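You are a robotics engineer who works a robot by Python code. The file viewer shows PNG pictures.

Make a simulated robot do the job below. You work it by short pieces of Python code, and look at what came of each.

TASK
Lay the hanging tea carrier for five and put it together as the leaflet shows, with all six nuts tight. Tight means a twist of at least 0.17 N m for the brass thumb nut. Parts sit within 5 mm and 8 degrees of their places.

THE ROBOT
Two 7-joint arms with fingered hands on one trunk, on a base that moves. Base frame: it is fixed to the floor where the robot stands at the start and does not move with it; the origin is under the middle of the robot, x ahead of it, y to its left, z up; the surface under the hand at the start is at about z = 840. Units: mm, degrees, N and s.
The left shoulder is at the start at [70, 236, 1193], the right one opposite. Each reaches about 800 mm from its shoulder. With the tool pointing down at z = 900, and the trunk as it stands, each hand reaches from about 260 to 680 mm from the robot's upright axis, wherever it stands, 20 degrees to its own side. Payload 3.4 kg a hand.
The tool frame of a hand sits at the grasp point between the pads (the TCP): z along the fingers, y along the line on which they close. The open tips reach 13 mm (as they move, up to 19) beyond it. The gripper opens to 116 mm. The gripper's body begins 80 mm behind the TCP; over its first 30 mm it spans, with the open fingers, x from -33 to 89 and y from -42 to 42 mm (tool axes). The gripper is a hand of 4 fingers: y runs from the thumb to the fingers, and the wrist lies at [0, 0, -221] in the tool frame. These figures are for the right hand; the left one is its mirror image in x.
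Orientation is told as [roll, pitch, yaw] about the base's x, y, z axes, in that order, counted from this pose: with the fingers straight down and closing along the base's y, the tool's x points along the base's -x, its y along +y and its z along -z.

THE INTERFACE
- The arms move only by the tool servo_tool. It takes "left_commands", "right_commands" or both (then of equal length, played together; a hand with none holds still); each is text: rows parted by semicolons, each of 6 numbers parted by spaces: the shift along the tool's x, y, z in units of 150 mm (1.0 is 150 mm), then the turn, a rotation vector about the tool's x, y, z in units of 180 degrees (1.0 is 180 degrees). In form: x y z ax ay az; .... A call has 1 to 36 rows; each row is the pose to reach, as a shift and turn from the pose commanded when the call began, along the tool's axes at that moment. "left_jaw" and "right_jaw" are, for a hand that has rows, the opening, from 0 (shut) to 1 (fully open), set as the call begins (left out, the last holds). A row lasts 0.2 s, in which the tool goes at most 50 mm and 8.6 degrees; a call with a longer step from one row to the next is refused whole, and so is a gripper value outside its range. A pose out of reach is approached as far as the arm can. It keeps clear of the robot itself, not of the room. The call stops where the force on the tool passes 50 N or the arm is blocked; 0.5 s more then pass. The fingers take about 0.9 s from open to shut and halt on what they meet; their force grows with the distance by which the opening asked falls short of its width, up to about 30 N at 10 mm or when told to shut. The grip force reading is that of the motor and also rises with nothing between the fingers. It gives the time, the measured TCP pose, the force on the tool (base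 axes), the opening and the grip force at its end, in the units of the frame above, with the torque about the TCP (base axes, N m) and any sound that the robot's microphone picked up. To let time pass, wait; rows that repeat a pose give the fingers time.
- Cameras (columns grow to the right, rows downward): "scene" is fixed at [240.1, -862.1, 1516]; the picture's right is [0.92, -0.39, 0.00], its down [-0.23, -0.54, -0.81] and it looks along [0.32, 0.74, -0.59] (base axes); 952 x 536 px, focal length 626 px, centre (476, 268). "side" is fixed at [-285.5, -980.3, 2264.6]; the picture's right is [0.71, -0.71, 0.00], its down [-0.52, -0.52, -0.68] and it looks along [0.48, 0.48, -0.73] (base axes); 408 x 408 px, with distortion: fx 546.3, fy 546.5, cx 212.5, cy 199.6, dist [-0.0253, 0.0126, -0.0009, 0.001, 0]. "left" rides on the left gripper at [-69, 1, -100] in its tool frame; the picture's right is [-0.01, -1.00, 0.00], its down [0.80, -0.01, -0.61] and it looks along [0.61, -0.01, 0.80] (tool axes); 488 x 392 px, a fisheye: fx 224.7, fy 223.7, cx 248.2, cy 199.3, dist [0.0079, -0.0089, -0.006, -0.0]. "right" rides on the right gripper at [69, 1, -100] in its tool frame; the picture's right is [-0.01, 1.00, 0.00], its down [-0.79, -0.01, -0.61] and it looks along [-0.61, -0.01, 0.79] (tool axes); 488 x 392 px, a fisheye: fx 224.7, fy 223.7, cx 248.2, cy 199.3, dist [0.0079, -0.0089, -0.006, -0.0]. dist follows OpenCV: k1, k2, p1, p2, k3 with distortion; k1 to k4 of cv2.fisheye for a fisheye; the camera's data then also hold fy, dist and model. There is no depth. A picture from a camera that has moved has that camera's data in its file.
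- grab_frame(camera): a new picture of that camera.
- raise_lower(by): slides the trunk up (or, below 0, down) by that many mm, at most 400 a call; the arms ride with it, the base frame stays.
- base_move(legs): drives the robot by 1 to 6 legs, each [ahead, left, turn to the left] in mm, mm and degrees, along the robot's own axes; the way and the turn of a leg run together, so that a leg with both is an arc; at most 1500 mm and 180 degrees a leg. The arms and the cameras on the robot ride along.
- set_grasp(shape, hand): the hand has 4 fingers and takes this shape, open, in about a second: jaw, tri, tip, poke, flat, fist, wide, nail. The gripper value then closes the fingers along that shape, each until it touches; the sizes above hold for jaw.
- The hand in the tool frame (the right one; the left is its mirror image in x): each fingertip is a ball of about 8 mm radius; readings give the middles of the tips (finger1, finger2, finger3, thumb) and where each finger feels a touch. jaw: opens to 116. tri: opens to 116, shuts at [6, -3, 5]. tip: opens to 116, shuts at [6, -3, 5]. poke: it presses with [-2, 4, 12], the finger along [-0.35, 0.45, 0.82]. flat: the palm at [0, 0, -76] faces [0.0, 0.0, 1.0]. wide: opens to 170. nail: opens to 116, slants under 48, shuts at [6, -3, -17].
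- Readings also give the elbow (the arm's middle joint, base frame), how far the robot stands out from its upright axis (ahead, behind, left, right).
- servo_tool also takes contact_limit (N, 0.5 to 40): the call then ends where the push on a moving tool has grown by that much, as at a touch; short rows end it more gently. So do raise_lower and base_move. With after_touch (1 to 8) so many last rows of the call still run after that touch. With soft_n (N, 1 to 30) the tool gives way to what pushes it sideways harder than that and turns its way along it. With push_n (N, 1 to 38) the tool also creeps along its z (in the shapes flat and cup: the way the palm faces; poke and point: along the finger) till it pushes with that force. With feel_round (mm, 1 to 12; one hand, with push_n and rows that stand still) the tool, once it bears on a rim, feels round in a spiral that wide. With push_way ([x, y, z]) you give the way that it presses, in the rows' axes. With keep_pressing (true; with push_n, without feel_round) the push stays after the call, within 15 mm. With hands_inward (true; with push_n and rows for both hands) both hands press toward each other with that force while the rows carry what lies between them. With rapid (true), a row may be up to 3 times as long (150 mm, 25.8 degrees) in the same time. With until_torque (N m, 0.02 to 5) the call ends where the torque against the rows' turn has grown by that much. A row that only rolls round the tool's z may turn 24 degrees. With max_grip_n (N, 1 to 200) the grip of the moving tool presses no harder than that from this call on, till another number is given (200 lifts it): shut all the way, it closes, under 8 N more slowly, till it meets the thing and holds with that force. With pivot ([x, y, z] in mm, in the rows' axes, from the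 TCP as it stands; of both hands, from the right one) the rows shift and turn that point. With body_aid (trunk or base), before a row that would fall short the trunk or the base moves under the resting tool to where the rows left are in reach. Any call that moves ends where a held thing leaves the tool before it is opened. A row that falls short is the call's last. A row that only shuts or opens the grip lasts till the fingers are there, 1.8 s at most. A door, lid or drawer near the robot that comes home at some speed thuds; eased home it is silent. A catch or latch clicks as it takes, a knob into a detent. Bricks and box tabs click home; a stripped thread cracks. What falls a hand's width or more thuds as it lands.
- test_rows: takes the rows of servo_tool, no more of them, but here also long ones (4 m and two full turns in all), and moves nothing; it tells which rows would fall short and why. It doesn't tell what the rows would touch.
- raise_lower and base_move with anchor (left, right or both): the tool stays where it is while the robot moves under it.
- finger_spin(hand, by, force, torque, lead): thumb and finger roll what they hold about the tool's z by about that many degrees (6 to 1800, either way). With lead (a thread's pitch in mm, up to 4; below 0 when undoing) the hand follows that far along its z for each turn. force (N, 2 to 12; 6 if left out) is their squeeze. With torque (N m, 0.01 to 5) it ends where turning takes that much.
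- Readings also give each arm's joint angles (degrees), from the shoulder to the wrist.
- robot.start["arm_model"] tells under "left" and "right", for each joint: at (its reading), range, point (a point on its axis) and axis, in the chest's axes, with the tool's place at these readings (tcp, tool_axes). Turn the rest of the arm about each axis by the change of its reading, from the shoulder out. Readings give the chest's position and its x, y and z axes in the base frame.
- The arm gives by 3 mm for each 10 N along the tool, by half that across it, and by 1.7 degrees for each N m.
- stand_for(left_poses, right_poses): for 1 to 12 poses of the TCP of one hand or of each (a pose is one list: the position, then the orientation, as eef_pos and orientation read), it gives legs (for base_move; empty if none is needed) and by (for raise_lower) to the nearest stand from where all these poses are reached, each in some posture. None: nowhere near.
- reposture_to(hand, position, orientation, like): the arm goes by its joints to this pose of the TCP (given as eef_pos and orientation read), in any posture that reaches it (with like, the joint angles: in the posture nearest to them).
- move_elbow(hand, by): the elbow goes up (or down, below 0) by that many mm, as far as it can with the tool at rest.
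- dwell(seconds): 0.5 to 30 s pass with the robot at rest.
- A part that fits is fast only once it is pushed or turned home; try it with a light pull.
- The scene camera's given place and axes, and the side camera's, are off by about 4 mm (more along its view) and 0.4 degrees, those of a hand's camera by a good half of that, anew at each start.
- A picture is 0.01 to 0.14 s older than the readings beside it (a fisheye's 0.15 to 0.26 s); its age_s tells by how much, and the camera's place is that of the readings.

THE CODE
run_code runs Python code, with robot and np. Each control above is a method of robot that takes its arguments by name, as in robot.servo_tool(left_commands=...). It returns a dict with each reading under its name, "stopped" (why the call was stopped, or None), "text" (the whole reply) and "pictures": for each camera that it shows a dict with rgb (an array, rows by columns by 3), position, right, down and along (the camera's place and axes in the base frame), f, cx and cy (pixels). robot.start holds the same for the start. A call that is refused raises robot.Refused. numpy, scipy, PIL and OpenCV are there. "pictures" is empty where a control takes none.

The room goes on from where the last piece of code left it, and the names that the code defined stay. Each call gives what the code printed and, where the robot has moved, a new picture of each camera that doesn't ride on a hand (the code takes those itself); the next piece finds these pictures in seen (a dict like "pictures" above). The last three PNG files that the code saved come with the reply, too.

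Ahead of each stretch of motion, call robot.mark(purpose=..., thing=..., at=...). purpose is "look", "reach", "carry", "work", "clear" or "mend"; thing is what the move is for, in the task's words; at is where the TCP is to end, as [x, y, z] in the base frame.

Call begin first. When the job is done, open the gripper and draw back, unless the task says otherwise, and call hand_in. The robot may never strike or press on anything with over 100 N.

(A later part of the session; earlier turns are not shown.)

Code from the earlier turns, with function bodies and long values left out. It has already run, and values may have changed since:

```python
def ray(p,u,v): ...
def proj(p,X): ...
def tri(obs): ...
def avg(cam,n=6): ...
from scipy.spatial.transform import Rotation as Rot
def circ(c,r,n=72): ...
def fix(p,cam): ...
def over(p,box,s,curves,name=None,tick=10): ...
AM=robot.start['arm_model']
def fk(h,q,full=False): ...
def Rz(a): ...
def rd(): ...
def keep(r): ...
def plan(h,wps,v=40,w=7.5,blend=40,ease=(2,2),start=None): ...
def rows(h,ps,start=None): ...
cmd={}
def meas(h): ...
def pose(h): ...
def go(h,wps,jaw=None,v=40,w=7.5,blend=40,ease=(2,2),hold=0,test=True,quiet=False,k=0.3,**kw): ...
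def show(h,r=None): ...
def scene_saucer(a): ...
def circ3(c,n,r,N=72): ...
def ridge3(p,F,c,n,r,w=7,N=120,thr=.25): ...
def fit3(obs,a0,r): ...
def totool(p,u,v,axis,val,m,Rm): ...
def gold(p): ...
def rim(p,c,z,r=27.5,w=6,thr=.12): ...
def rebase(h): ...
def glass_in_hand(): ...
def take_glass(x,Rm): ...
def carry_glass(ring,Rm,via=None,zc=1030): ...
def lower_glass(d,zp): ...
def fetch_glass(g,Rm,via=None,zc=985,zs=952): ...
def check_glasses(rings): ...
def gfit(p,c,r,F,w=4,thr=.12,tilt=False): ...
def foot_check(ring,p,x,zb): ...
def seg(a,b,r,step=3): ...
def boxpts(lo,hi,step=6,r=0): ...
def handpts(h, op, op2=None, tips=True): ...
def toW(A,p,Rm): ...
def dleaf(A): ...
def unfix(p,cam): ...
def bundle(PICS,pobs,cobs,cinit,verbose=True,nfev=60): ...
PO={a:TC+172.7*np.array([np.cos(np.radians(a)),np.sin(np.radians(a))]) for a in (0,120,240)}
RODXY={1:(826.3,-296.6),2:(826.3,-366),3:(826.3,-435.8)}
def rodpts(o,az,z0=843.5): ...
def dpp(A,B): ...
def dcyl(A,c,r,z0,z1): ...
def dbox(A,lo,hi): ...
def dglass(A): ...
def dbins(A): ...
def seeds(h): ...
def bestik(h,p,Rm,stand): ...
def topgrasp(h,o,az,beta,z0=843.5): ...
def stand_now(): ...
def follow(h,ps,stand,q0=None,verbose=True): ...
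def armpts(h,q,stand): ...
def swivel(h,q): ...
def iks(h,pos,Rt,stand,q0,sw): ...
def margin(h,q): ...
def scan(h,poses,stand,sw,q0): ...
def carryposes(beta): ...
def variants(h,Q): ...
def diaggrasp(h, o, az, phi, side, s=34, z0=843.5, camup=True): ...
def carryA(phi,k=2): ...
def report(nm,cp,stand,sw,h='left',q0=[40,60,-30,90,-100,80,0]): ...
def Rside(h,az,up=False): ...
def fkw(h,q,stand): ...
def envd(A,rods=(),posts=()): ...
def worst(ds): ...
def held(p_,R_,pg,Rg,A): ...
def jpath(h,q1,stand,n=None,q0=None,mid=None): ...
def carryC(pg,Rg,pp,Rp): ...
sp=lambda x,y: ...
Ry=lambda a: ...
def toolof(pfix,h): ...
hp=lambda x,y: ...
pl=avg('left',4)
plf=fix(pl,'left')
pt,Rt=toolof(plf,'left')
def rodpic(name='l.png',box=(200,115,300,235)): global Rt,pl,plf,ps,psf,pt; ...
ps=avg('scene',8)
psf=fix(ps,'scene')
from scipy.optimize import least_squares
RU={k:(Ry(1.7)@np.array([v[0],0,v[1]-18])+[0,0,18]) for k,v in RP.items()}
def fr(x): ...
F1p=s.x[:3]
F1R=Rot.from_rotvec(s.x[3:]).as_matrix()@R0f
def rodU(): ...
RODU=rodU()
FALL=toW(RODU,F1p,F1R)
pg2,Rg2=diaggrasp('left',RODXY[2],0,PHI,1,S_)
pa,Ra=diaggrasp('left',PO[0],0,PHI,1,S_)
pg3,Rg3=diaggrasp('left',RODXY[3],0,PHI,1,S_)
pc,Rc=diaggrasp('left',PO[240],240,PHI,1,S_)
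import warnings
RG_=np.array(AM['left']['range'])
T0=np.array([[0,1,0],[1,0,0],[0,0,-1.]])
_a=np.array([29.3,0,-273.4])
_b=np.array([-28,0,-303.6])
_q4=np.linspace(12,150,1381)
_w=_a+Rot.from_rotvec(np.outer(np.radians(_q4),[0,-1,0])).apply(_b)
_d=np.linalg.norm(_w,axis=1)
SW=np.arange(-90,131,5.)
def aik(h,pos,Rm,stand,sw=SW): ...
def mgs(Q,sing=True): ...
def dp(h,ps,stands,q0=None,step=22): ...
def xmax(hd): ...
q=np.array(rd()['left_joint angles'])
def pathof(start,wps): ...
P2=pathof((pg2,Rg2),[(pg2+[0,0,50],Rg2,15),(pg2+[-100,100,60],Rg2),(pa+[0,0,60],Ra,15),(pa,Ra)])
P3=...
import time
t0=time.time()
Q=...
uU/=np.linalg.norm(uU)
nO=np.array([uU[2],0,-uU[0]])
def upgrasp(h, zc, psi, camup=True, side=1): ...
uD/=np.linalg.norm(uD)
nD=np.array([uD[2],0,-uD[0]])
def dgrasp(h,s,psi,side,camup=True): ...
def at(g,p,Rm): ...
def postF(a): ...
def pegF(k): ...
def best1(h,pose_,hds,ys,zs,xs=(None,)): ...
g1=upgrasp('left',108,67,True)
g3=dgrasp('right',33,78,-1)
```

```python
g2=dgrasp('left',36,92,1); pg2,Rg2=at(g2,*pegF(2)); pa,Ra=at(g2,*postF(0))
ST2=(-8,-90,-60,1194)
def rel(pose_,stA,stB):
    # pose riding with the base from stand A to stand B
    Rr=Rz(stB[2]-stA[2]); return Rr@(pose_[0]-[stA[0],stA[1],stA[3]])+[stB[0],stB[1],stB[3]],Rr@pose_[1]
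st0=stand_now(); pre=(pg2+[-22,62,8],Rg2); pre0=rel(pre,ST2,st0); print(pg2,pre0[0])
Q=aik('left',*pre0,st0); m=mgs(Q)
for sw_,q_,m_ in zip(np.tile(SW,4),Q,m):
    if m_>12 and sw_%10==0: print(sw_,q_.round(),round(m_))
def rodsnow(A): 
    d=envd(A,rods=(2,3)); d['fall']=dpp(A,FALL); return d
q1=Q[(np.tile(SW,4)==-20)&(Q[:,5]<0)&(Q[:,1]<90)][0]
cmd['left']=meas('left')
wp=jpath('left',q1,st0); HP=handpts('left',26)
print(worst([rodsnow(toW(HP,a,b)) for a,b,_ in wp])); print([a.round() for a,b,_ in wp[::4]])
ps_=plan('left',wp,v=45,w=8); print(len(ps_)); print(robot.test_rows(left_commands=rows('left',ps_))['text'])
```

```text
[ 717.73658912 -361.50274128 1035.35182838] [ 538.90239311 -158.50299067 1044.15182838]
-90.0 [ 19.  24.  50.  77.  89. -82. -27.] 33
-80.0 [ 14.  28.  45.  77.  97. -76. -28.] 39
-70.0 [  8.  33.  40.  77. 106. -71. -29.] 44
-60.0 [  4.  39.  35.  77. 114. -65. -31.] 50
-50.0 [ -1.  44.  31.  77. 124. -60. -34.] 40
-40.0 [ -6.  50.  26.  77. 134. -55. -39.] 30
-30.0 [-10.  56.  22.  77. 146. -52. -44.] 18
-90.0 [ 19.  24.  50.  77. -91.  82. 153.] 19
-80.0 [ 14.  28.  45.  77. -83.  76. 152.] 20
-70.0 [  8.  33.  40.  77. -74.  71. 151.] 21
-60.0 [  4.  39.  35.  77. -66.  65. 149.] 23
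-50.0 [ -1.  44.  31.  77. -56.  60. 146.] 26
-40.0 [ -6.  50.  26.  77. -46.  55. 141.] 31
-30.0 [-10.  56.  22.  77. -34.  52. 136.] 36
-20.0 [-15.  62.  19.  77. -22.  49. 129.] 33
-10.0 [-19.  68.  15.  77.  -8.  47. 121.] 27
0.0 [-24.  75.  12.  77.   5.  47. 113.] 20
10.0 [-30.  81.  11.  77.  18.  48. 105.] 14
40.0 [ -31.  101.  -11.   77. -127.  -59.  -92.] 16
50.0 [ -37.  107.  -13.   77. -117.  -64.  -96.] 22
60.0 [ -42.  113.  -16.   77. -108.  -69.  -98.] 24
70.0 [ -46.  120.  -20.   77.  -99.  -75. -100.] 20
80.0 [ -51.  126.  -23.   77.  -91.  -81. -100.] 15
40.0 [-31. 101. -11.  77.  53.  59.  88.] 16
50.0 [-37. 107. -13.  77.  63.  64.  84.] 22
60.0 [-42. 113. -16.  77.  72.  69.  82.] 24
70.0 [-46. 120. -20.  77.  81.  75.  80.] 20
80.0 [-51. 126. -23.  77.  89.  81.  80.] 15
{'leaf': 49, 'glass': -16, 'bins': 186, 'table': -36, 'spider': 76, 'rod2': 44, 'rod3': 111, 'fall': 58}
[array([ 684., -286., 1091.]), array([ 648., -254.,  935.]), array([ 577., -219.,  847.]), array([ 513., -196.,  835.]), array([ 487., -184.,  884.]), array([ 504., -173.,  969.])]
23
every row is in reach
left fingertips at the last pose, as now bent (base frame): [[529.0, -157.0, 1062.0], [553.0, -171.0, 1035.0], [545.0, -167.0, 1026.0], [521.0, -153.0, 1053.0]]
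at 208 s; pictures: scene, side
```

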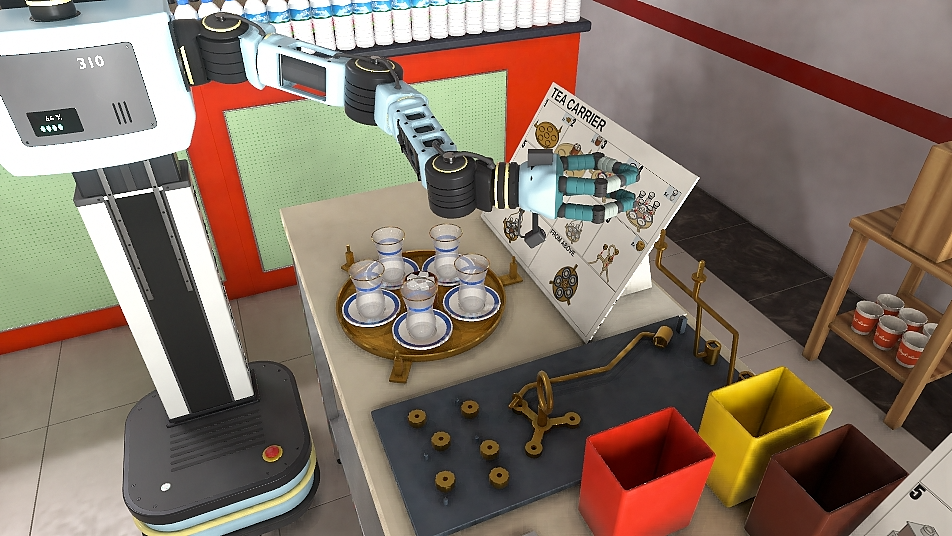

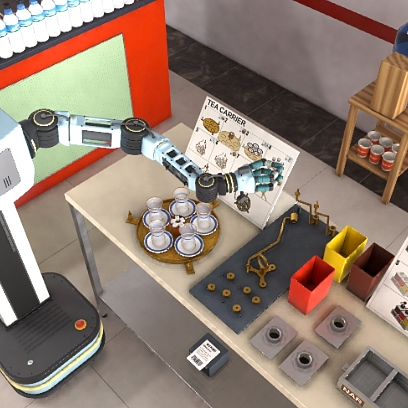

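```python
def armclear(h,q,st,posts=()):
    A=armpts(h,q,st); d={'glass':dglass(A),'leaf':dleaf(A),'table':dbox(A,(308,-1300,790),(880,330,845)),'bins':dbins(A)}
    for a in posts: d['post%d'%a]=dpp(A,toW(RODU,*postF(a)))
    return d
wp=[((610,-230,1120),Rot.from_rotvec(0.5*Rot.from_matrix(pre0[1]@pose('left')[1].T).as_rotvec()).as_matrix()@pose('left')[1],80),(pre0[0],pre0[1])]
ps_=plan('left',wp,v=45,w=8); print(len(ps_)); print(robot.test_rows(left_commands=rows('left',ps_))['text'])
print(worst([rodsnow(toW(HP,a,b)) for a,b in ps_]))
fo=follow('left',ps_,st0); print(worst([armclear('left',q,st0) for q,e in fo]))
P2=pathof(pre,[(pg2,Rg2,0),(pg2+[0,0,50],Rg2,15),(pg2+[-130,100,60],Rg2),(pa+[0,0,60],Ra,15),(pa,Ra)])
fo2=follow('left',P2,ST2,fo[-1][0]); print(worst([armclear('left',q,ST2) for q,e in fo2]))
for st in [(-8,-90,-60,1194),(-8,0,-60,1194),(-8,50,-60,1194),(-8,0,-60,1250),(8,100,-75,1194)]:
    print(st)
    for sw_ in (-50,-30,-10,10):
        o=[]
        for P_ in ((pg2,Rg2),(pa,Ra)):
            Q=aik('left',*P_,st,np.array([sw_]))
            if Q is None: o.append(None); continue
            o.append((Q[0].round().tolist(),Q[1][4:].round().tolist(),round(min(armclear('left',Q[0],st).values()))))
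        print('  ',sw_,*o)
```

```text
21
every row is in reach
left fingertips at the last pose, as now bent (base frame): [[529.0, -158.0, 1061.0], [552.0, -171.0, 1034.0], [544.0, -167.0, 1026.0], [520.0, -154.0, 1052.0]]
{'leaf': 79, 'glass': 50, 'bins': 212, 'table': 141, 'spider': 161, 'rod2': 46, 'rod3': 111, 'fall': 189}
    [ 75.  54. -76.  57. -10. -62.   5.] 0.0
    [ 74.  64. -70.  74.   8. -62.   6.] 0.0
    [ 73.  74. -65.  84.  31. -55.   9.] 0.0
    [ 70.  84. -64.  89.  57. -42.   9.] 0.0
    [ 67.  92. -67.  89.  96. -27.  -7.] 0.0
    [ 78.  95. -88.  86. 162. -25. -55.] 0.0
    [ 141.  108. -145.   88.  162.  -36.  -51.] 19.9
    [ 142.  114. -145.   89.  162.  -39.  -48.] 31.1
{'glass': 109, 'leaf': 112, 'table': 178, 'bins': 306}
    [ 142.  114. -145.   89.  162.  -39.  -49.] 30.6
    [ 139.  101. -145.   91.  162.  -27.  -39.] 61.0
    [ 145.  113. -145.   95.  162.  -36.  -46.] 10.0
    [ 128.  128. -128.  111.  155.  -38.  -42.] 0.0
    [ 119.  143. -116.  116.  155.  -51.  -41.] 0.0
    [ 111.  145. -108.  106.  162.  -70.  -44.] 23.2
    [ 112.  145. -116.   96.  162.  -78.  -54.] 29.9
    [ 112.  145. -116.   96.  162.  -78.  -54.] 29.9
{'glass': 99, 'leaf': 80, 'table': 147, 'bins': 351}
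(-8, -90, -60, 1194)
   -50 ([15.0, 46.0, 14.0, 64.0, 126.0, -57.0, -39.0], [-54.0, 57.0, 141.0], 19) ([-34.0, 14.0, 77.0, 104.0, 129.0, -91.0, -28.0], [-51.0, 91.0, 152.0], 83)
   -30 ([13.0, 57.0, -0.0, 64.0, 149.0, -50.0, -49.0], [-31.0, 50.0, 131.0], 19) ([-50.0, 19.0, 70.0, 104.0, 143.0, -81.0, -39.0], [-37.0, 81.0, 141.0], 108)
   -10 ([17.0, 68.0, -21.0, 64.0, 175.0, -47.0, -61.0], [-5.0, 47.0, 119.0], 19) ([-67.0, 25.0, 65.0, 104.0, 160.0, -74.0, -52.0], [-20.0, 74.0, 128.0], 122)
   10 ([42.0, 77.0, -61.0, 64.0, -159.0, -48.0, -75.0], [21.0, 48.0, 105.0], 19) ([-83.0, 32.0, 61.0, 104.0, 178.0, -71.0, -68.0], [-2.0, 71.0, 112.0], 126)
(-8, 0, -60, 1194)
   -50 ([35.0, 43.0, -5.0, 51.0, 129.0, -51.0, -44.0], [-51.0, 51.0, 136.0], 19) ([-33.0, 14.0, 64.0, 113.0, 124.0, -76.0, -27.0], [-56.0, 76.0, 153.0], 84)
   -30 ([38.0, 52.0, -26.0, 51.0, 152.0, -46.0, -53.0], [-28.0, 46.0, 127.0], 19) ([-49.0, 22.0, 60.0, 113.0, 140.0, -64.0, -38.0], [-40.0, 64.0, 142.0], 122)
   -10 ([48.0, 59.0, -52.0, 51.0, 179.0, -44.0, -64.0], [-1.0, 44.0, 116.0], 19) ([-66.0, 31.0, 58.0, 113.0, 160.0, -56.0, -54.0], [-20.0, 56.0, 126.0], 126)
   10 ([65.0, 62.0, -85.0, 51.0, -155.0, -45.0, -75.0], [25.0, 45.0, 105.0], 19) ([-84.0, 41.0, 59.0, 113.0, -176.0, -54.0, -73.0], [4.0, 54.0, 107.0], 127)
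(-8, 50, -60, 1194)
   -50 ([48.0, 39.0, -17.0, 37.0, 133.0, -50.0, -50.0], [-47.0, 50.0, 130.0], 19) ([-32.0, 16.0, 57.0, 116.0, 121.0, -67.0, -26.0], [-59.0, 67.0, 154.0], 78)
   -30 ([53.0, 45.0, -39.0, 37.0, 156.0, -47.0, -57.0], [-24.0, 47.0, 123.0], 19) ([-47.0, 27.0, 53.0, 116.0, 139.0, -55.0, -38.0], [-41.0, 55.0, 142.0], 125)
   -10 ([60.0, 49.0, -63.0, 37.0, -179.0, -46.0, -65.0], [1.0, 46.0, 115.0], 19) ([-64.0, 37.0, 53.0, 116.0, 162.0, -47.0, -56.0], [-18.0, 47.0, 124.0], 127)
   10 ([70.0, 50.0, -89.0, 37.0, -155.0, -47.0, -73.0], [25.0, 47.0, 107.0], 19) ([-84.0, 48.0, 57.0, 116.0, -170.0, -46.0, -78.0], [10.0, 46.0, 102.0], 127)
(-8, 0, -60, 1250)
   -50 ([38.0, 40.0, -9.0, 38.0, 135.0, -55.0, -57.0], [-45.0, 55.0, 123.0], 19) ([-31.0, 12.0, 60.0, 106.0, 123.0, -78.0, -36.0], [-57.0, 78.0, 144.0], 111)
   -30 ([41.0, 46.0, -30.0, 38.0, 158.0, -52.0, -63.0], [-22.0, 52.0, 117.0], 19) ([-46.0, 21.0, 53.0, 106.0, 139.0, -67.0, -46.0], [-41.0, 67.0, 134.0], 124)
   -10 ([48.0, 51.0, -54.0, 38.0, -179.0, -51.0, -71.0], [1.0, 51.0, 109.0], 19) ([-60.0, 31.0, 48.0, 106.0, 159.0, -59.0, -61.0], [-21.0, 59.0, 119.0], 126)
   10 ([58.0, 54.0, -81.0, 38.0, -155.0, -52.0, -78.0], [25.0, 52.0, 102.0], 19) ([-76.0, 43.0, 47.0, 106.0, -179.0, -56.0, -79.0], [1.0, 56.0, 101.0], 127)
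(8, 100, -75, 1194)
   -50 ([23.0, 48.0, 9.0, 54.0, 128.0, -45.0, -43.0], [-52.0, 45.0, 137.0], 19) ([-36.0, 3.0, 72.0, 121.0, 121.0, -70.0, -26.0], [-59.0, 70.0, 154.0], 78)
   -30 ([23.0, 58.0, -8.0, 54.0, 153.0, -40.0, -53.0], [-27.0, 40.0, 127.0], 19) ([-53.0, 9.0, 65.0, 121.0, 138.0, -57.0, -38.0], [-42.0, 57.0, 142.0], 125)
   -10 ([30.0, 67.0, -32.0, 54.0, -179.0, -38.0, -66.0], [1.0, 38.0, 114.0], 19) ([-69.0, 18.0, 60.0, 121.0, 160.0, -48.0, -55.0], [-20.0, 48.0, 125.0], 126)
   10 ([51.0, 73.0, -69.0, 54.0, -150.0, -40.0, -79.0], [30.0, 40.0, 101.0], 19) ([-86.0, 27.0, 58.0, 121.0, -173.0, -46.0, -78.0], [7.0, 46.0, 102.0], 126)
at 208 s; pictures: scene, side
```

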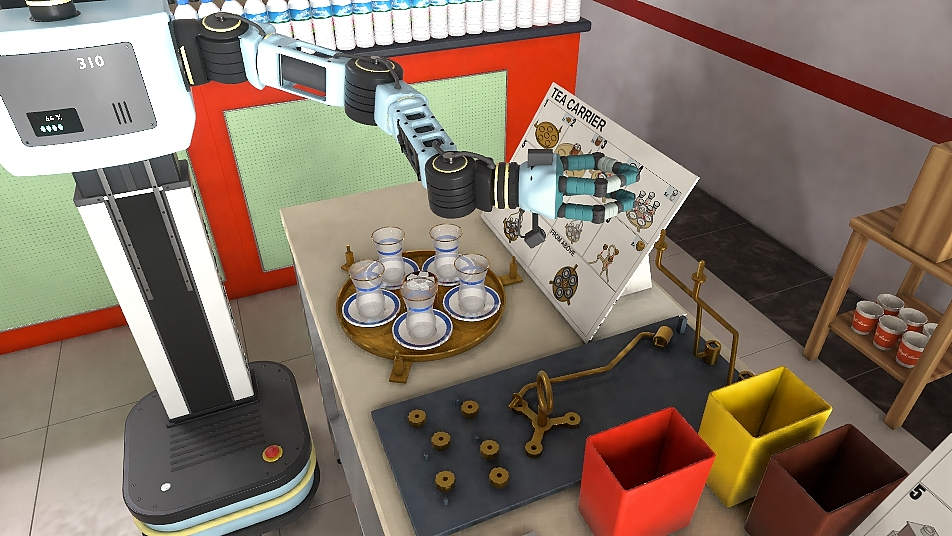

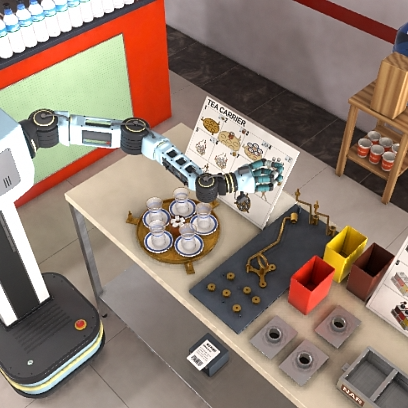

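```python
preB=(np.array([655,-270,1080.]),Rg2)
Q=aik('left',*preB,st0,np.array([-5.])); print(Q.round())
q1=Q[1]
wp=jpath('left',q1,st0)
print(worst([rodsnow(toW(HP,a,b)) for a,b,_ in wp])); print([a.round() for a,b,_ in wp[::4]])
ps_=plan('left',wp,v=45,w=8); print(len(ps_)); print(robot.test_rows(left_commands=rows('left',ps_))['text'])
fo=follow('left',ps_,st0)
for st in [(-10,-30,-55,1194),(-12,-80,-45,1194),(-12,-120,-45,1194)]:
    print(st)
    for sw_ in (-50,-30,-10,10):
        o=[]
        for P_ in ((pg2+[0,0,50],Rg2),(pg2,Rg2),(pa,Ra)):
            Q=aik('left',*P_,st,np.array([sw_]))
            o.append(None if Q is None else Q[1].round().astype(int).tolist())
        print('  ',sw_,*o)
```

```text
[[  40.   72.  -44.   58. -160.  -21.  -77.]
 [  40.   72.  -44.   58.   20.   21.  103.]
 [ 220.  108.  136.   58. -160.  -21.  -77.]
 [ 220.  108.  136.   58.   20.   21.  103.]]
{'leaf': 57, 'glass': 91, 'bins': 167, 'table': 130, 'spider': 119, 'rod2': 27, 'rod3': 94, 'fall': 122}
[array([ 686., -294., 1122.]), array([ 690., -305., 1075.]), array([ 687., -309., 1043.]), array([ 680., -307., 1029.]), array([ 671., -299., 1034.]), array([ 662., -285., 1056.])]
21
every row is in reach
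left fingertips at the last pose, as now bent (base frame): [[647.0, -274.0, 1098.0], [674.0, -274.0, 1071.0], [665.0, -274.0, 1063.0], [638.0, -274.0, 1089.0]]
    [ 75.  52. -77.  54. -12. -61.   7.] 0.0
    [ 70.  55. -73.  55.  -7. -49.  21.] 0.0
    [ 65.  58. -68.  55.  -2. -36.  37.] 0.0
    [ 59.  61. -62.  56.   3. -23.  51.] 0.0
    [ 52.  64. -55.  57.  10. -10.  64.] 0.0
    [ 49.  68. -53.  57.  21.   3.  75.] 0.0
    [ 48.  72. -55.  58.  29.  17.  91.] 0.0
    [ 47.  74. -56.  58.  31.  22.  97.] 0.0
(-10, -30, -55, 1194)
   -50 [40, 44, -9, 56, -56, 51, 145] [39, 41, -10, 49, -51, 53, 135] [-31, 18, 61, 111, -55, 78, 153]
   -30 [45, 53, -31, 56, -32, 45, 136] [43, 49, -32, 49, -27, 48, 127] [-47, 27, 57, 111, -39, 66, 142]
   -10 [57, 60, -59, 56, -5, 42, 124] [53, 55, -57, 49, -2, 46, 117] [-64, 37, 56, 111, -19, 59, 126]
   10 [77, 62, -93, 56, 23, 43, 111] [68, 58, -88, 49, 24, 47, 106] [-83, 46, 58, 111, 3, 56, 108]
(-12, -80, -45, 1194)
   -50 [50, 37, -21, 48, -53, 55, 141] [50, 34, -22, 39, -49, 58, 131] [-26, 26, 52, 106, -54, 79, 152]
   -30 [56, 44, -43, 48, -30, 50, 134] [55, 40, -43, 39, -26, 54, 125] [-41, 37, 49, 106, -38, 69, 141]
   -10 [67, 49, -68, 48, -5, 47, 124] [63, 44, -67, 39, -3, 52, 118] [-58, 48, 49, 106, -18, 61, 127]
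   10 [80, 50, -96, 48, 20, 48, 114] [72, 45, -93, 39, 21, 53, 110] [-80, 58, 56, 106, 3, 59, 109]
(-12, -120, -45, 1194)
   -50 [44, 41, -14, 55, -54, 57, 144] [43, 38, -15, 47, -51, 59, 134] [-27, 26, 58, 101, -52, 86, 151]
   -30 [49, 50, -36, 55, -31, 51, 136] [48, 46, -36, 47, -28, 54, 127] [-42, 35, 54, 101, -37, 76, 141]
   -10 [61, 56, -63, 55, -6, 48, 125] [57, 51, -62, 47, -4, 52, 118] [-59, 45, 53, 101, -19, 69, 127]
   10 [79, 58, -95, 55, 19, 49, 113] [71, 53, -91, 47, 20, 53, 109] [-80, 54, 57, 101, 1, 66, 111]
at 208 s; pictures: scene, side
```

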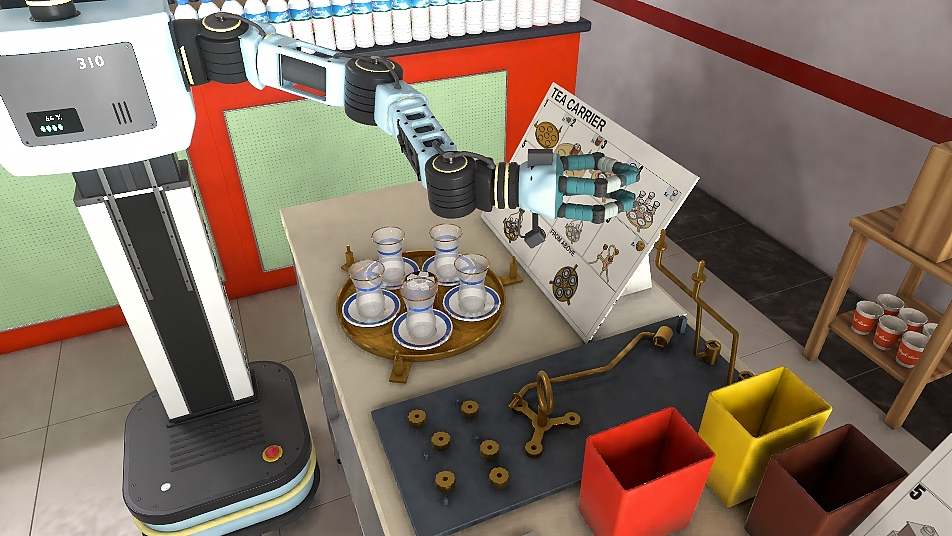

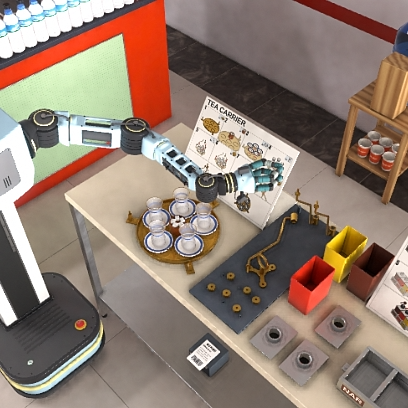

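```python
def leg(to,fr=None):
    x,y,hd=fr or rd()['robot x, y, heading']; th=to[2]-hd
    d=Rz(-hd-th/2)@[to[0]-x,to[1]-y,0]; k=1 if abs(th)<1e-3 else np.radians(th/2)/np.sin(np.radians(th/2))
    return [float(d[0]*k),float(d[1]*k),float(th)]
robot.mark(purpose='reach',thing='rod',at=pg2.round().tolist())
r=go('left',wp,jaw=28,v=45,w=8)
if not r['stopped'] and r['left_joint angles'][5]>0:
    L=leg((-13,-105,-45)); print(L)
    r=keep(robot.base_move(legs=[L],anchor='left')); show('left'); print(r['robot x, y, heading'],r['chest position'])
    cmd['left']=meas('left'); cmd['right']=meas('right')
```

```text
t 213.0  | pos [656.0, -268.5, 1081.8] ori [92.2, -45.4, -180.0] F [-0.1, -0.8, -0.3] T [0.0, 0.03, 0.01] w 27.3 grip 0.0 q [ 46.  74. -54.  59.  32.  21.  96.]
[437.0520201342555, -236.01355056187745, 45.0]
t 223.4  | pos [656.8, -255.5, 1081.9] ori [92.1, -45.4, -179.0] F [0.0, 0.2, -0.8] T [-0.03, -0.01, 0.0] w 27.3 grip 0.0 q [ 49.  80. -63.  85.  14.  42. 111.]
[-14.2, -98.6, -44.2] [-13.4, -99.5, 1193.8]
at 223 s; pictures: scene, side
```

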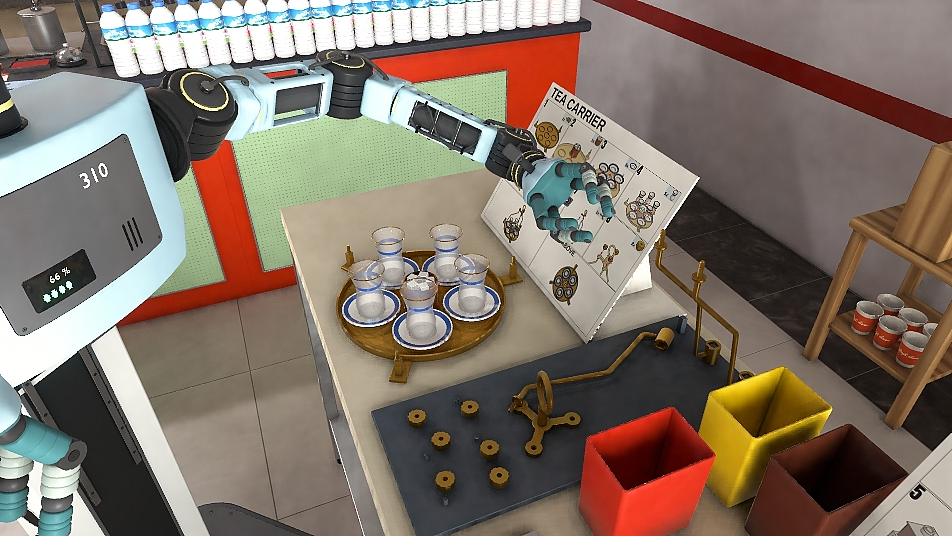

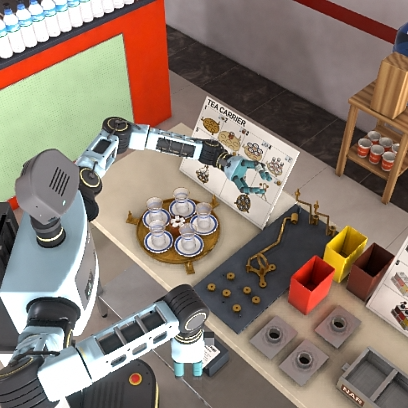

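```python
def rodsU(p,Rm):
    T=lambda X:np.array(X)@Rm.T+p
    return [T([[0,0,23.5],RU['low'],RU['b1'],RU['b2'],RU['tip']]),T(circ(RU['col'],8)),T(circ((0,0,35.5),11.5)),T(circ((0,0,0),11.5))]
def dens(C,n=12): return np.vstack([np.linspace(a,b,n,endpoint=False) for a,b in zip(C[:-1],C[1:])]+[C[-1:]])
def rodsUd(p,Rm):
    c=rodsU(p,Rm); c[0]=dens(c[0]); return c
def look(h='left',n=4):
    global pl,ps,plf,psf,pt,Rt
    pl=avg(h,n); ps=avg('scene',n); plf=fix(pl,h); psf=fix(ps,'scene'); pt,Rt=toolof(plf,h)
r=go('left',[(pg2-30*Rg2[:,2],Rg2)],v=30,ease=(2,2))
look(); print(pt,pose('left')[0])
over(plf,(0,0,488,392),2,rodsUd(*pegF(2))+rodsUd(*pegF(3)),'l.png',tick=50)
over(psf,(600,180,760,400),4,rodsUd(*pegF(2))+rodsUd(*pegF(3)),'s.png')
```

```text
t 225.2  | pos [714.8, -331.7, 1033.2] ori [92.0, -45.0, 179.9] F [-0.4, 0.6, -0.2] T [-0.02, 0.0, 0.01] w 27.3 grip 0.0 q [ 59.  53. -67.  48.   1.  53. 116.]
[ 715.2031672 -330.7232986 1032.9285543] [ 715.67764649 -331.62840659 1033.7654589 ]
at 225 s; pictures: scene, side, l.png, s.png
```

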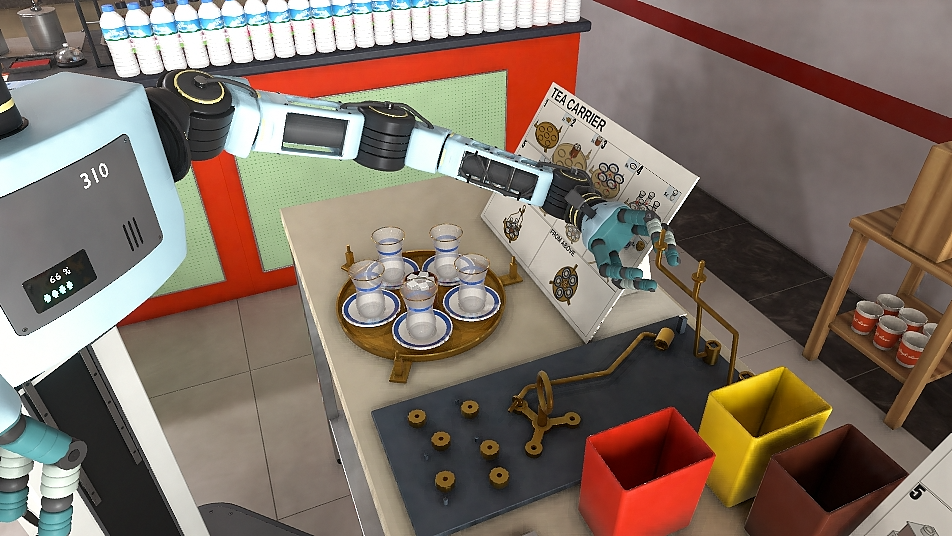

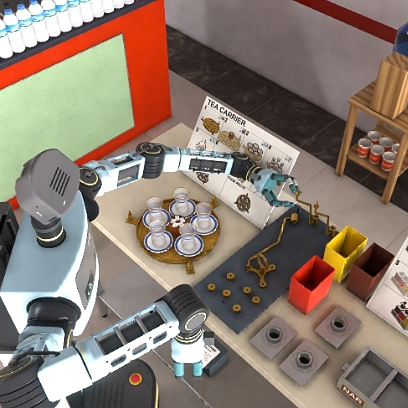

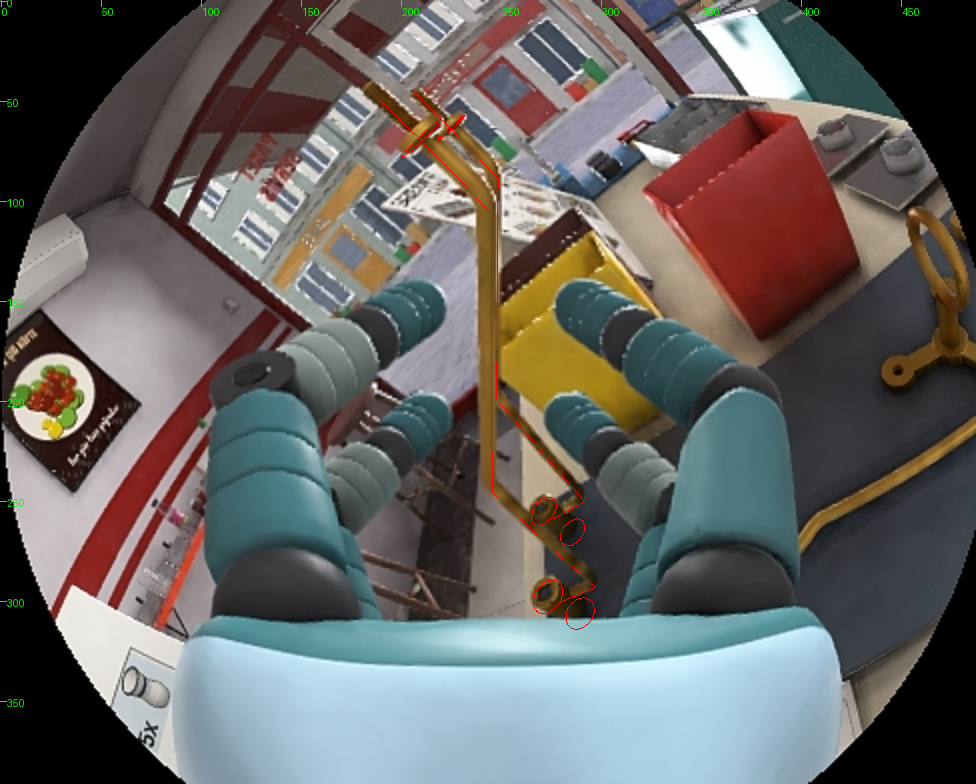

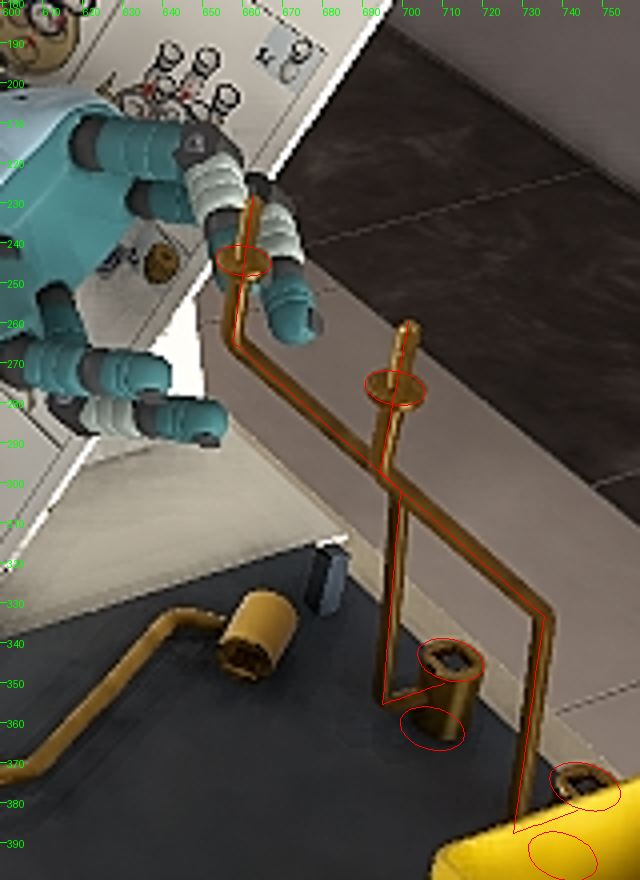

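```python
from scipy.ndimage import map_coordinates, gaussian_filter1d
def goldness(p):
    a=p['rgb'].astype(float); R_,G_,B_=a[...,0],a[...,1],a[...,2]
    g=(np.minimum(R_,G_*1.45)-B_*1.15)/(R_+25)
    return np.clip(g,0,0.5)
def bandpts(p,rp,rR,segs,step=6,G=None,rad=3.5,win=7):
    G=goldness(p) if G is None else G; out_=[]
    for a,b,t0,t1 in segs:
        A=RU[a]; B=RU[b]; Ln=np.linalg.norm(B-A)
        for t in np.arange(t0,Ln-t1,step):
            Xm=A+(B-A)*t/Ln; X=rp+rR@Xm; X2=X+rR@(B-A)/Ln
            q=proj(p,np.array([X,X2])); d=q[1]-q[0]; d/=np.linalg.norm(d); n=np.array([-d[1],d[0]])
            sc=p['f']/np.linalg.norm(X-np.array(p['position'])); w=rad*sc; Wd=w+max(win*sc*0.6,3)
            s=np.arange(-Wd,Wd+.01,.25); f=np.mean([map_coordinates(G,[(q[0]+k*d)[1]+s*n[1],(q[0]+k*d)[0]+s*n[0]],order=1) for k in(-1,0,1)],0)
            if max(f[:2].mean(),f[-2:].mean())>0.14 or f.max()<0.22: continue
            on=np.where(f>0.5*(min(f.max(),0.42)+max(f[0],f[-1])))[0]; wid=s[on[-1]]-s[on[0]]
            if not(1.2*w<wid<2.6*w+1.5): continue
            out_.append((Xm,q[0]+n*(s[on[0]]+s[on[-1]])/2,n))
    return out_
SEGS=[('low','b1',8,8),('b1','b2',8,8),('b2','col',6,8)]
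def fitrod(views,rp,rR,prior,it=3,pts=(),verbose=True):
    # views: [(picture, weight px, free shift sigma)], prior(p,R)->residuals ; pts: (view index, model point, u, v)
    Gs=[goldness(v[0]) for v in views]; sh=np.zeros((len(views),3))
    for _ in range(it):
        B=[bandpts(v[0],rp+sh[i],rR,SEGS,G=Gs[i]) for i,v in enumerate(views)]
        def f(x):
            Rm=Rot.from_rotvec(x[3:6]).as_matrix()@rR; p=rp+x[:3]; e=[prior(p,Rm)]
            for i,(v,b) in enumerate(zip(views,B)):
                s=x[6+3*i:9+3*i]; e.append(s/v[2])
                if b:
                    Xm=np.array([a[0] for a in b]); q=np.array([a[1] for a in b]); n=np.array([a[2] for a in b])
                    e.append(((proj(v[0],Xm@Rm.T+p+s)-q)*n).sum(1)/v[1])
            for i,Xm,u,v_ in pts: e.append((proj(views[i][0],(Rm@Xm+p+x[6+3*i:9+3*i])[None])[0]-[u,v_])/0.5)
            return np.concatenate(e)
        s=least_squares(f,np.r_[np.zeros(6),sh.ravel()],loss='soft_l1',x_scale=np.r_[1,1,1,.01,.01,.01,np.ones(sh.size)])
        rp=rp+s.x[:3]; rR=Rot.from_rotvec(s.x[3:6]).as_matrix()@rR; sh=s.x[6:].reshape(-1,3)
    if verbose: print('n',[len(b) for b in B],'rms',np.sqrt((s.fun**2).mean()).round(2),'shift',sh.round(1).tolist())
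    return rp,rR,sh
def rotdeg(Rm,R0): return np.degrees(Rot.from_matrix(R0.T@Rm).as_rotvec()).round(2)
p2,R2=pegF(2)
rp,rR,sh=fitrod([(plf,0.7,1.5),(psf,0.4,0.01)],p2,R2,lambda p,Rm:np.r_[(p-p2)/[1.5,1.5,0.7],rotdeg2(Rm,R2)/3] ) if 'rotdeg2' in dir() else (None,None,None)
def rotdeg2(Rm,R0): return np.degrees(Rot.from_matrix(R0.T@Rm).as_rotvec())
rp,rR,sh=fitrod([(plf,0.7,1.5),(psf,0.4,0.01)],p2,R2,lambda p,Rm:np.r_[(p-p2)/[1.5,1.5,0.7],rotdeg2(Rm,R2)/3])
print(rp,rotdeg(rR,np.eye(3)))
for s_ in (17,36,55): print(s_,Rt.T@(rp+sh[0]+rR@(RU['b2']-uD*s_)-pt))
a=over(plf,(170,30,310,320),4,rodsUd(rp+sh[0],rR),'l.png')
over(psf,(645,220,730,375),6,rodsUd(rp,rR),'s.png')
```

```text
n [19, 31] rms 0.62 shift [[-0.5, -3.0, 2.3], [0.0, 0.0, 0.0]]
[ 825.93938533 -367.06016524  844.03393675] [ 0.39 -1.62 -1.45]
17 [-21.29478348   4.13949088  37.94420568]
36 [-2.29579156  4.04045501 38.11301822]
55 [16.70320037  3.94141914 38.28183077]
at 225 s; pictures: l.png, s.png
```

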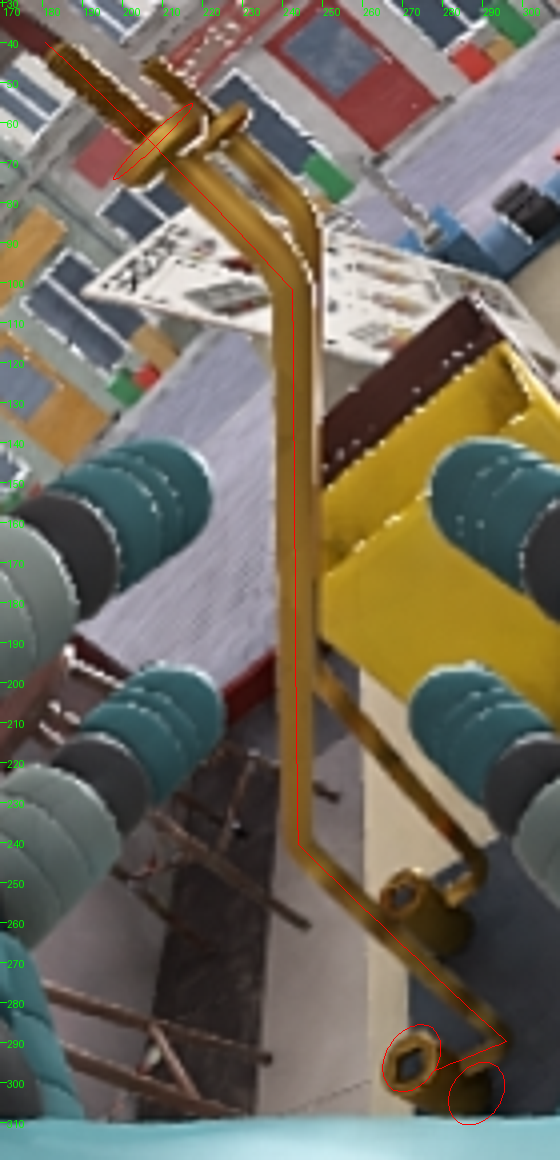

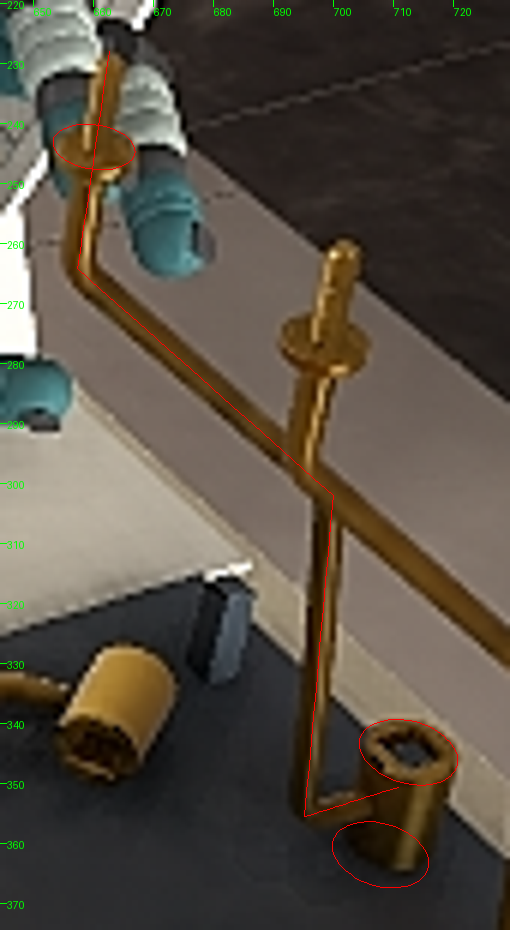

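```python
T=np.array(rd()['left_fingertips'])@Rt.T+pt
def ballc(p,X,r=8):
    v=X-np.array(p['position']); v/=np.linalg.norm(v); a=np.cross(v,[0,0,1.]); a/=np.linalg.norm(a); b=np.cross(v,a); t=np.linspace(0,2*np.pi,33)[:,None]
    return X+r*(np.cos(t)*a+np.sin(t)*b)
a=over(psf,(620,235,690,300),12,[ballc(psf,t) for t in T],'s.png')
a=over(psf,(620,235,690,300),12,[ballc(psf,t-sh[0]) for t in T],'d.png')
print(rd()['left_fingertips'])
```

```text
[[-19.4, 22.1, 3.1], [19.3, 22.2, 5.2], [18.9, -22.6, 4.9], [-19.5, -21.9, 5.2]]
at 225 s; pictures: s.png, d.png
```

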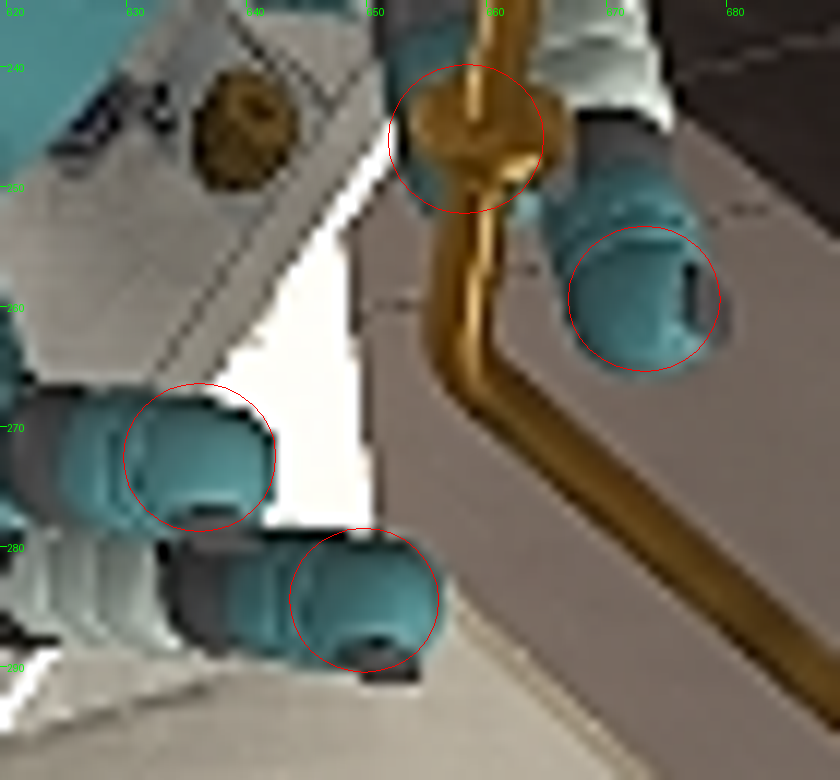

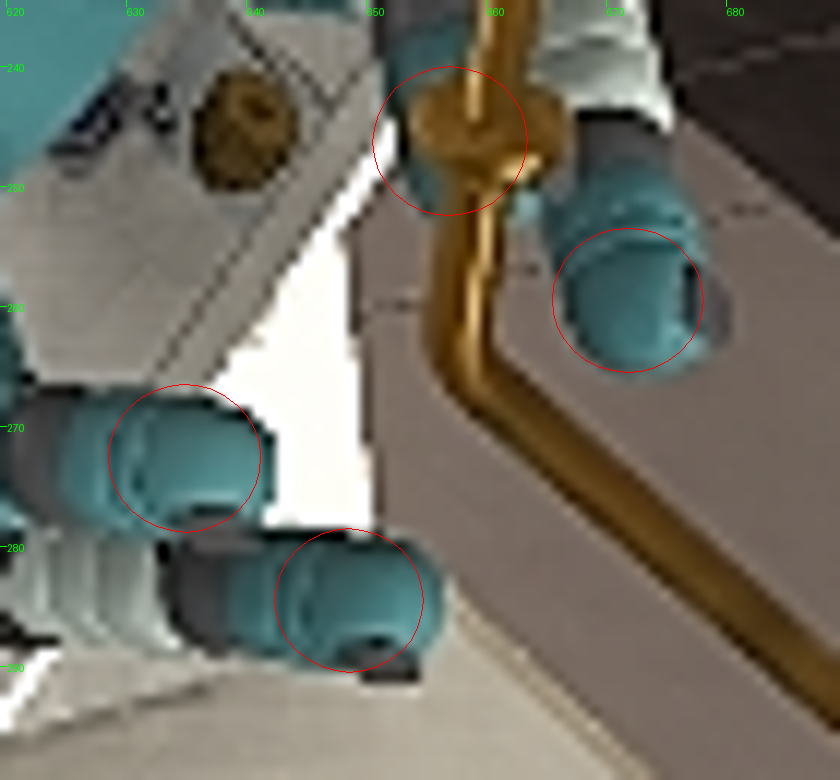

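```python
def planeof(p,uv):
    D=np.array([ray(p,*q)[1] for q in uv]); n=np.linalg.svd(D)[2][-1]; return n,n@np.array(p['position'])
def linefrom(views,rp,rR,seg_,man={}):
    N=[];c=[]
    for i,p in enumerate(views):
        uv=man.get(i) or [a[1] for a in bandpts(p,rp,rR,[seg_],step=4)]
        n,d=planeof(p,uv); N.append(n); c.append(d); print('  pts',len(uv),end='')
    u=np.cross(*N); u/=np.linalg.norm(u); return np.array(N),np.array(c),u
def toolline(N,c,xs=(-19,0,19)):
    o=[]
    for x in xs:
        X=np.linalg.solve(np.vstack([N,Rt[:,0]]),np.r_[c,Rt[:,0]@pt+x]); o.append(Rt.T@(X-pt))
    return np.array(o)
N,c,u=linefrom([plf,psf],rp,rR,('b1','b2',8,8),{0:[(242.3,110),(242.7,150),(243.2,200),(243.6,232)]})
print(); print(toolline(N,c).round(2),u)
for nm,o in dict(b2=((242.3,99.5),(657.3,265.2)),b1=((243.7,240.3),(699.3,302.3)),col=((208.2,66),(660.3,244.3)),tip=((183,42.5),(662.6,229.6)),sock=((272,294.5),(712.3,344.6)),low=((295,289),(695.2,355))).items():
    X,e=tri([(plf,*o[0]),(psf,*o[1])]); print(nm,X.round(1),e,(Rt.T@(X-pt)).round(1))
```

```text
pts 4  pts 22
[[-19.     3.8    9.75]
 [  0.     3.72  10.46]
 [ 19.     3.63  11.17]] [-0.70461179  0.0409293   0.70841161]
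b2 [ 690.2 -368.6 1064.3] [1.2, 1.2] [-39.7   3.3  38.1]
b1 [ 775.9 -368.6  978. ] [1.2, 1.2] [81.9  2.7 37.7]
col [ 689.4 -366.7 1093.7] [0.5, 0.5] [-61.1  23.5  37. ]
tip [ 688.3 -366.7 1115. ] [0.5, 0.5] [-76.9  37.8  37.5]
sock [ 823.2 -368.7  882.5] [0.8, 0.8] [182.8 -31.3  36.3]
low [ 795.  -368.9  872.6] [1.1, 1.1] [169.9 -58.3  35.7]
at 225 s; pictures: none, as the robot has not moved
```

```python
p0,R0=pose('left'); tgt=p0+R0@[-1,3.0,33]
print(round(dleaf(toW(HP,tgt,R0))))
r=go('left',[(tgt,None)],jaw=18,v=14,ease=(1,2),k=0)
look(); print(pt,pose('left')[0],rd()['left_fingertips'])
T=np.array(rd()['left_fingertips'])@Rt.T+pt
over(plf,(160,20,320,320),3,[t[None] for t in T],'l.png')
over(psf,(640,220,720,310),10,[ballc(psf,t) for t in T],'s.png')
```

```text
14
t 226.6  | pos [718.9, -363.0, 1038.4] ori [92.0, -45.2, -180.1] F [0.2, -0.5, 0.3] T [0.04, -0.03, -0.01] w 18.1 grip 0.2 q [ 63.  46. -68.  41.  -1.  53. 118.]
[ 718.41860175 -364.69010391 1036.88139902] [ 717.87472341 -364.50592198 1037.40439206] [[-18.8, 16.5, 4.0], [18.4, 16.4, 4.5], [18.3, -17.4, 3.8], [-19.7, -16.9, 4.3]]
at 227 s; pictures: scene, side, l.png, s.png
```

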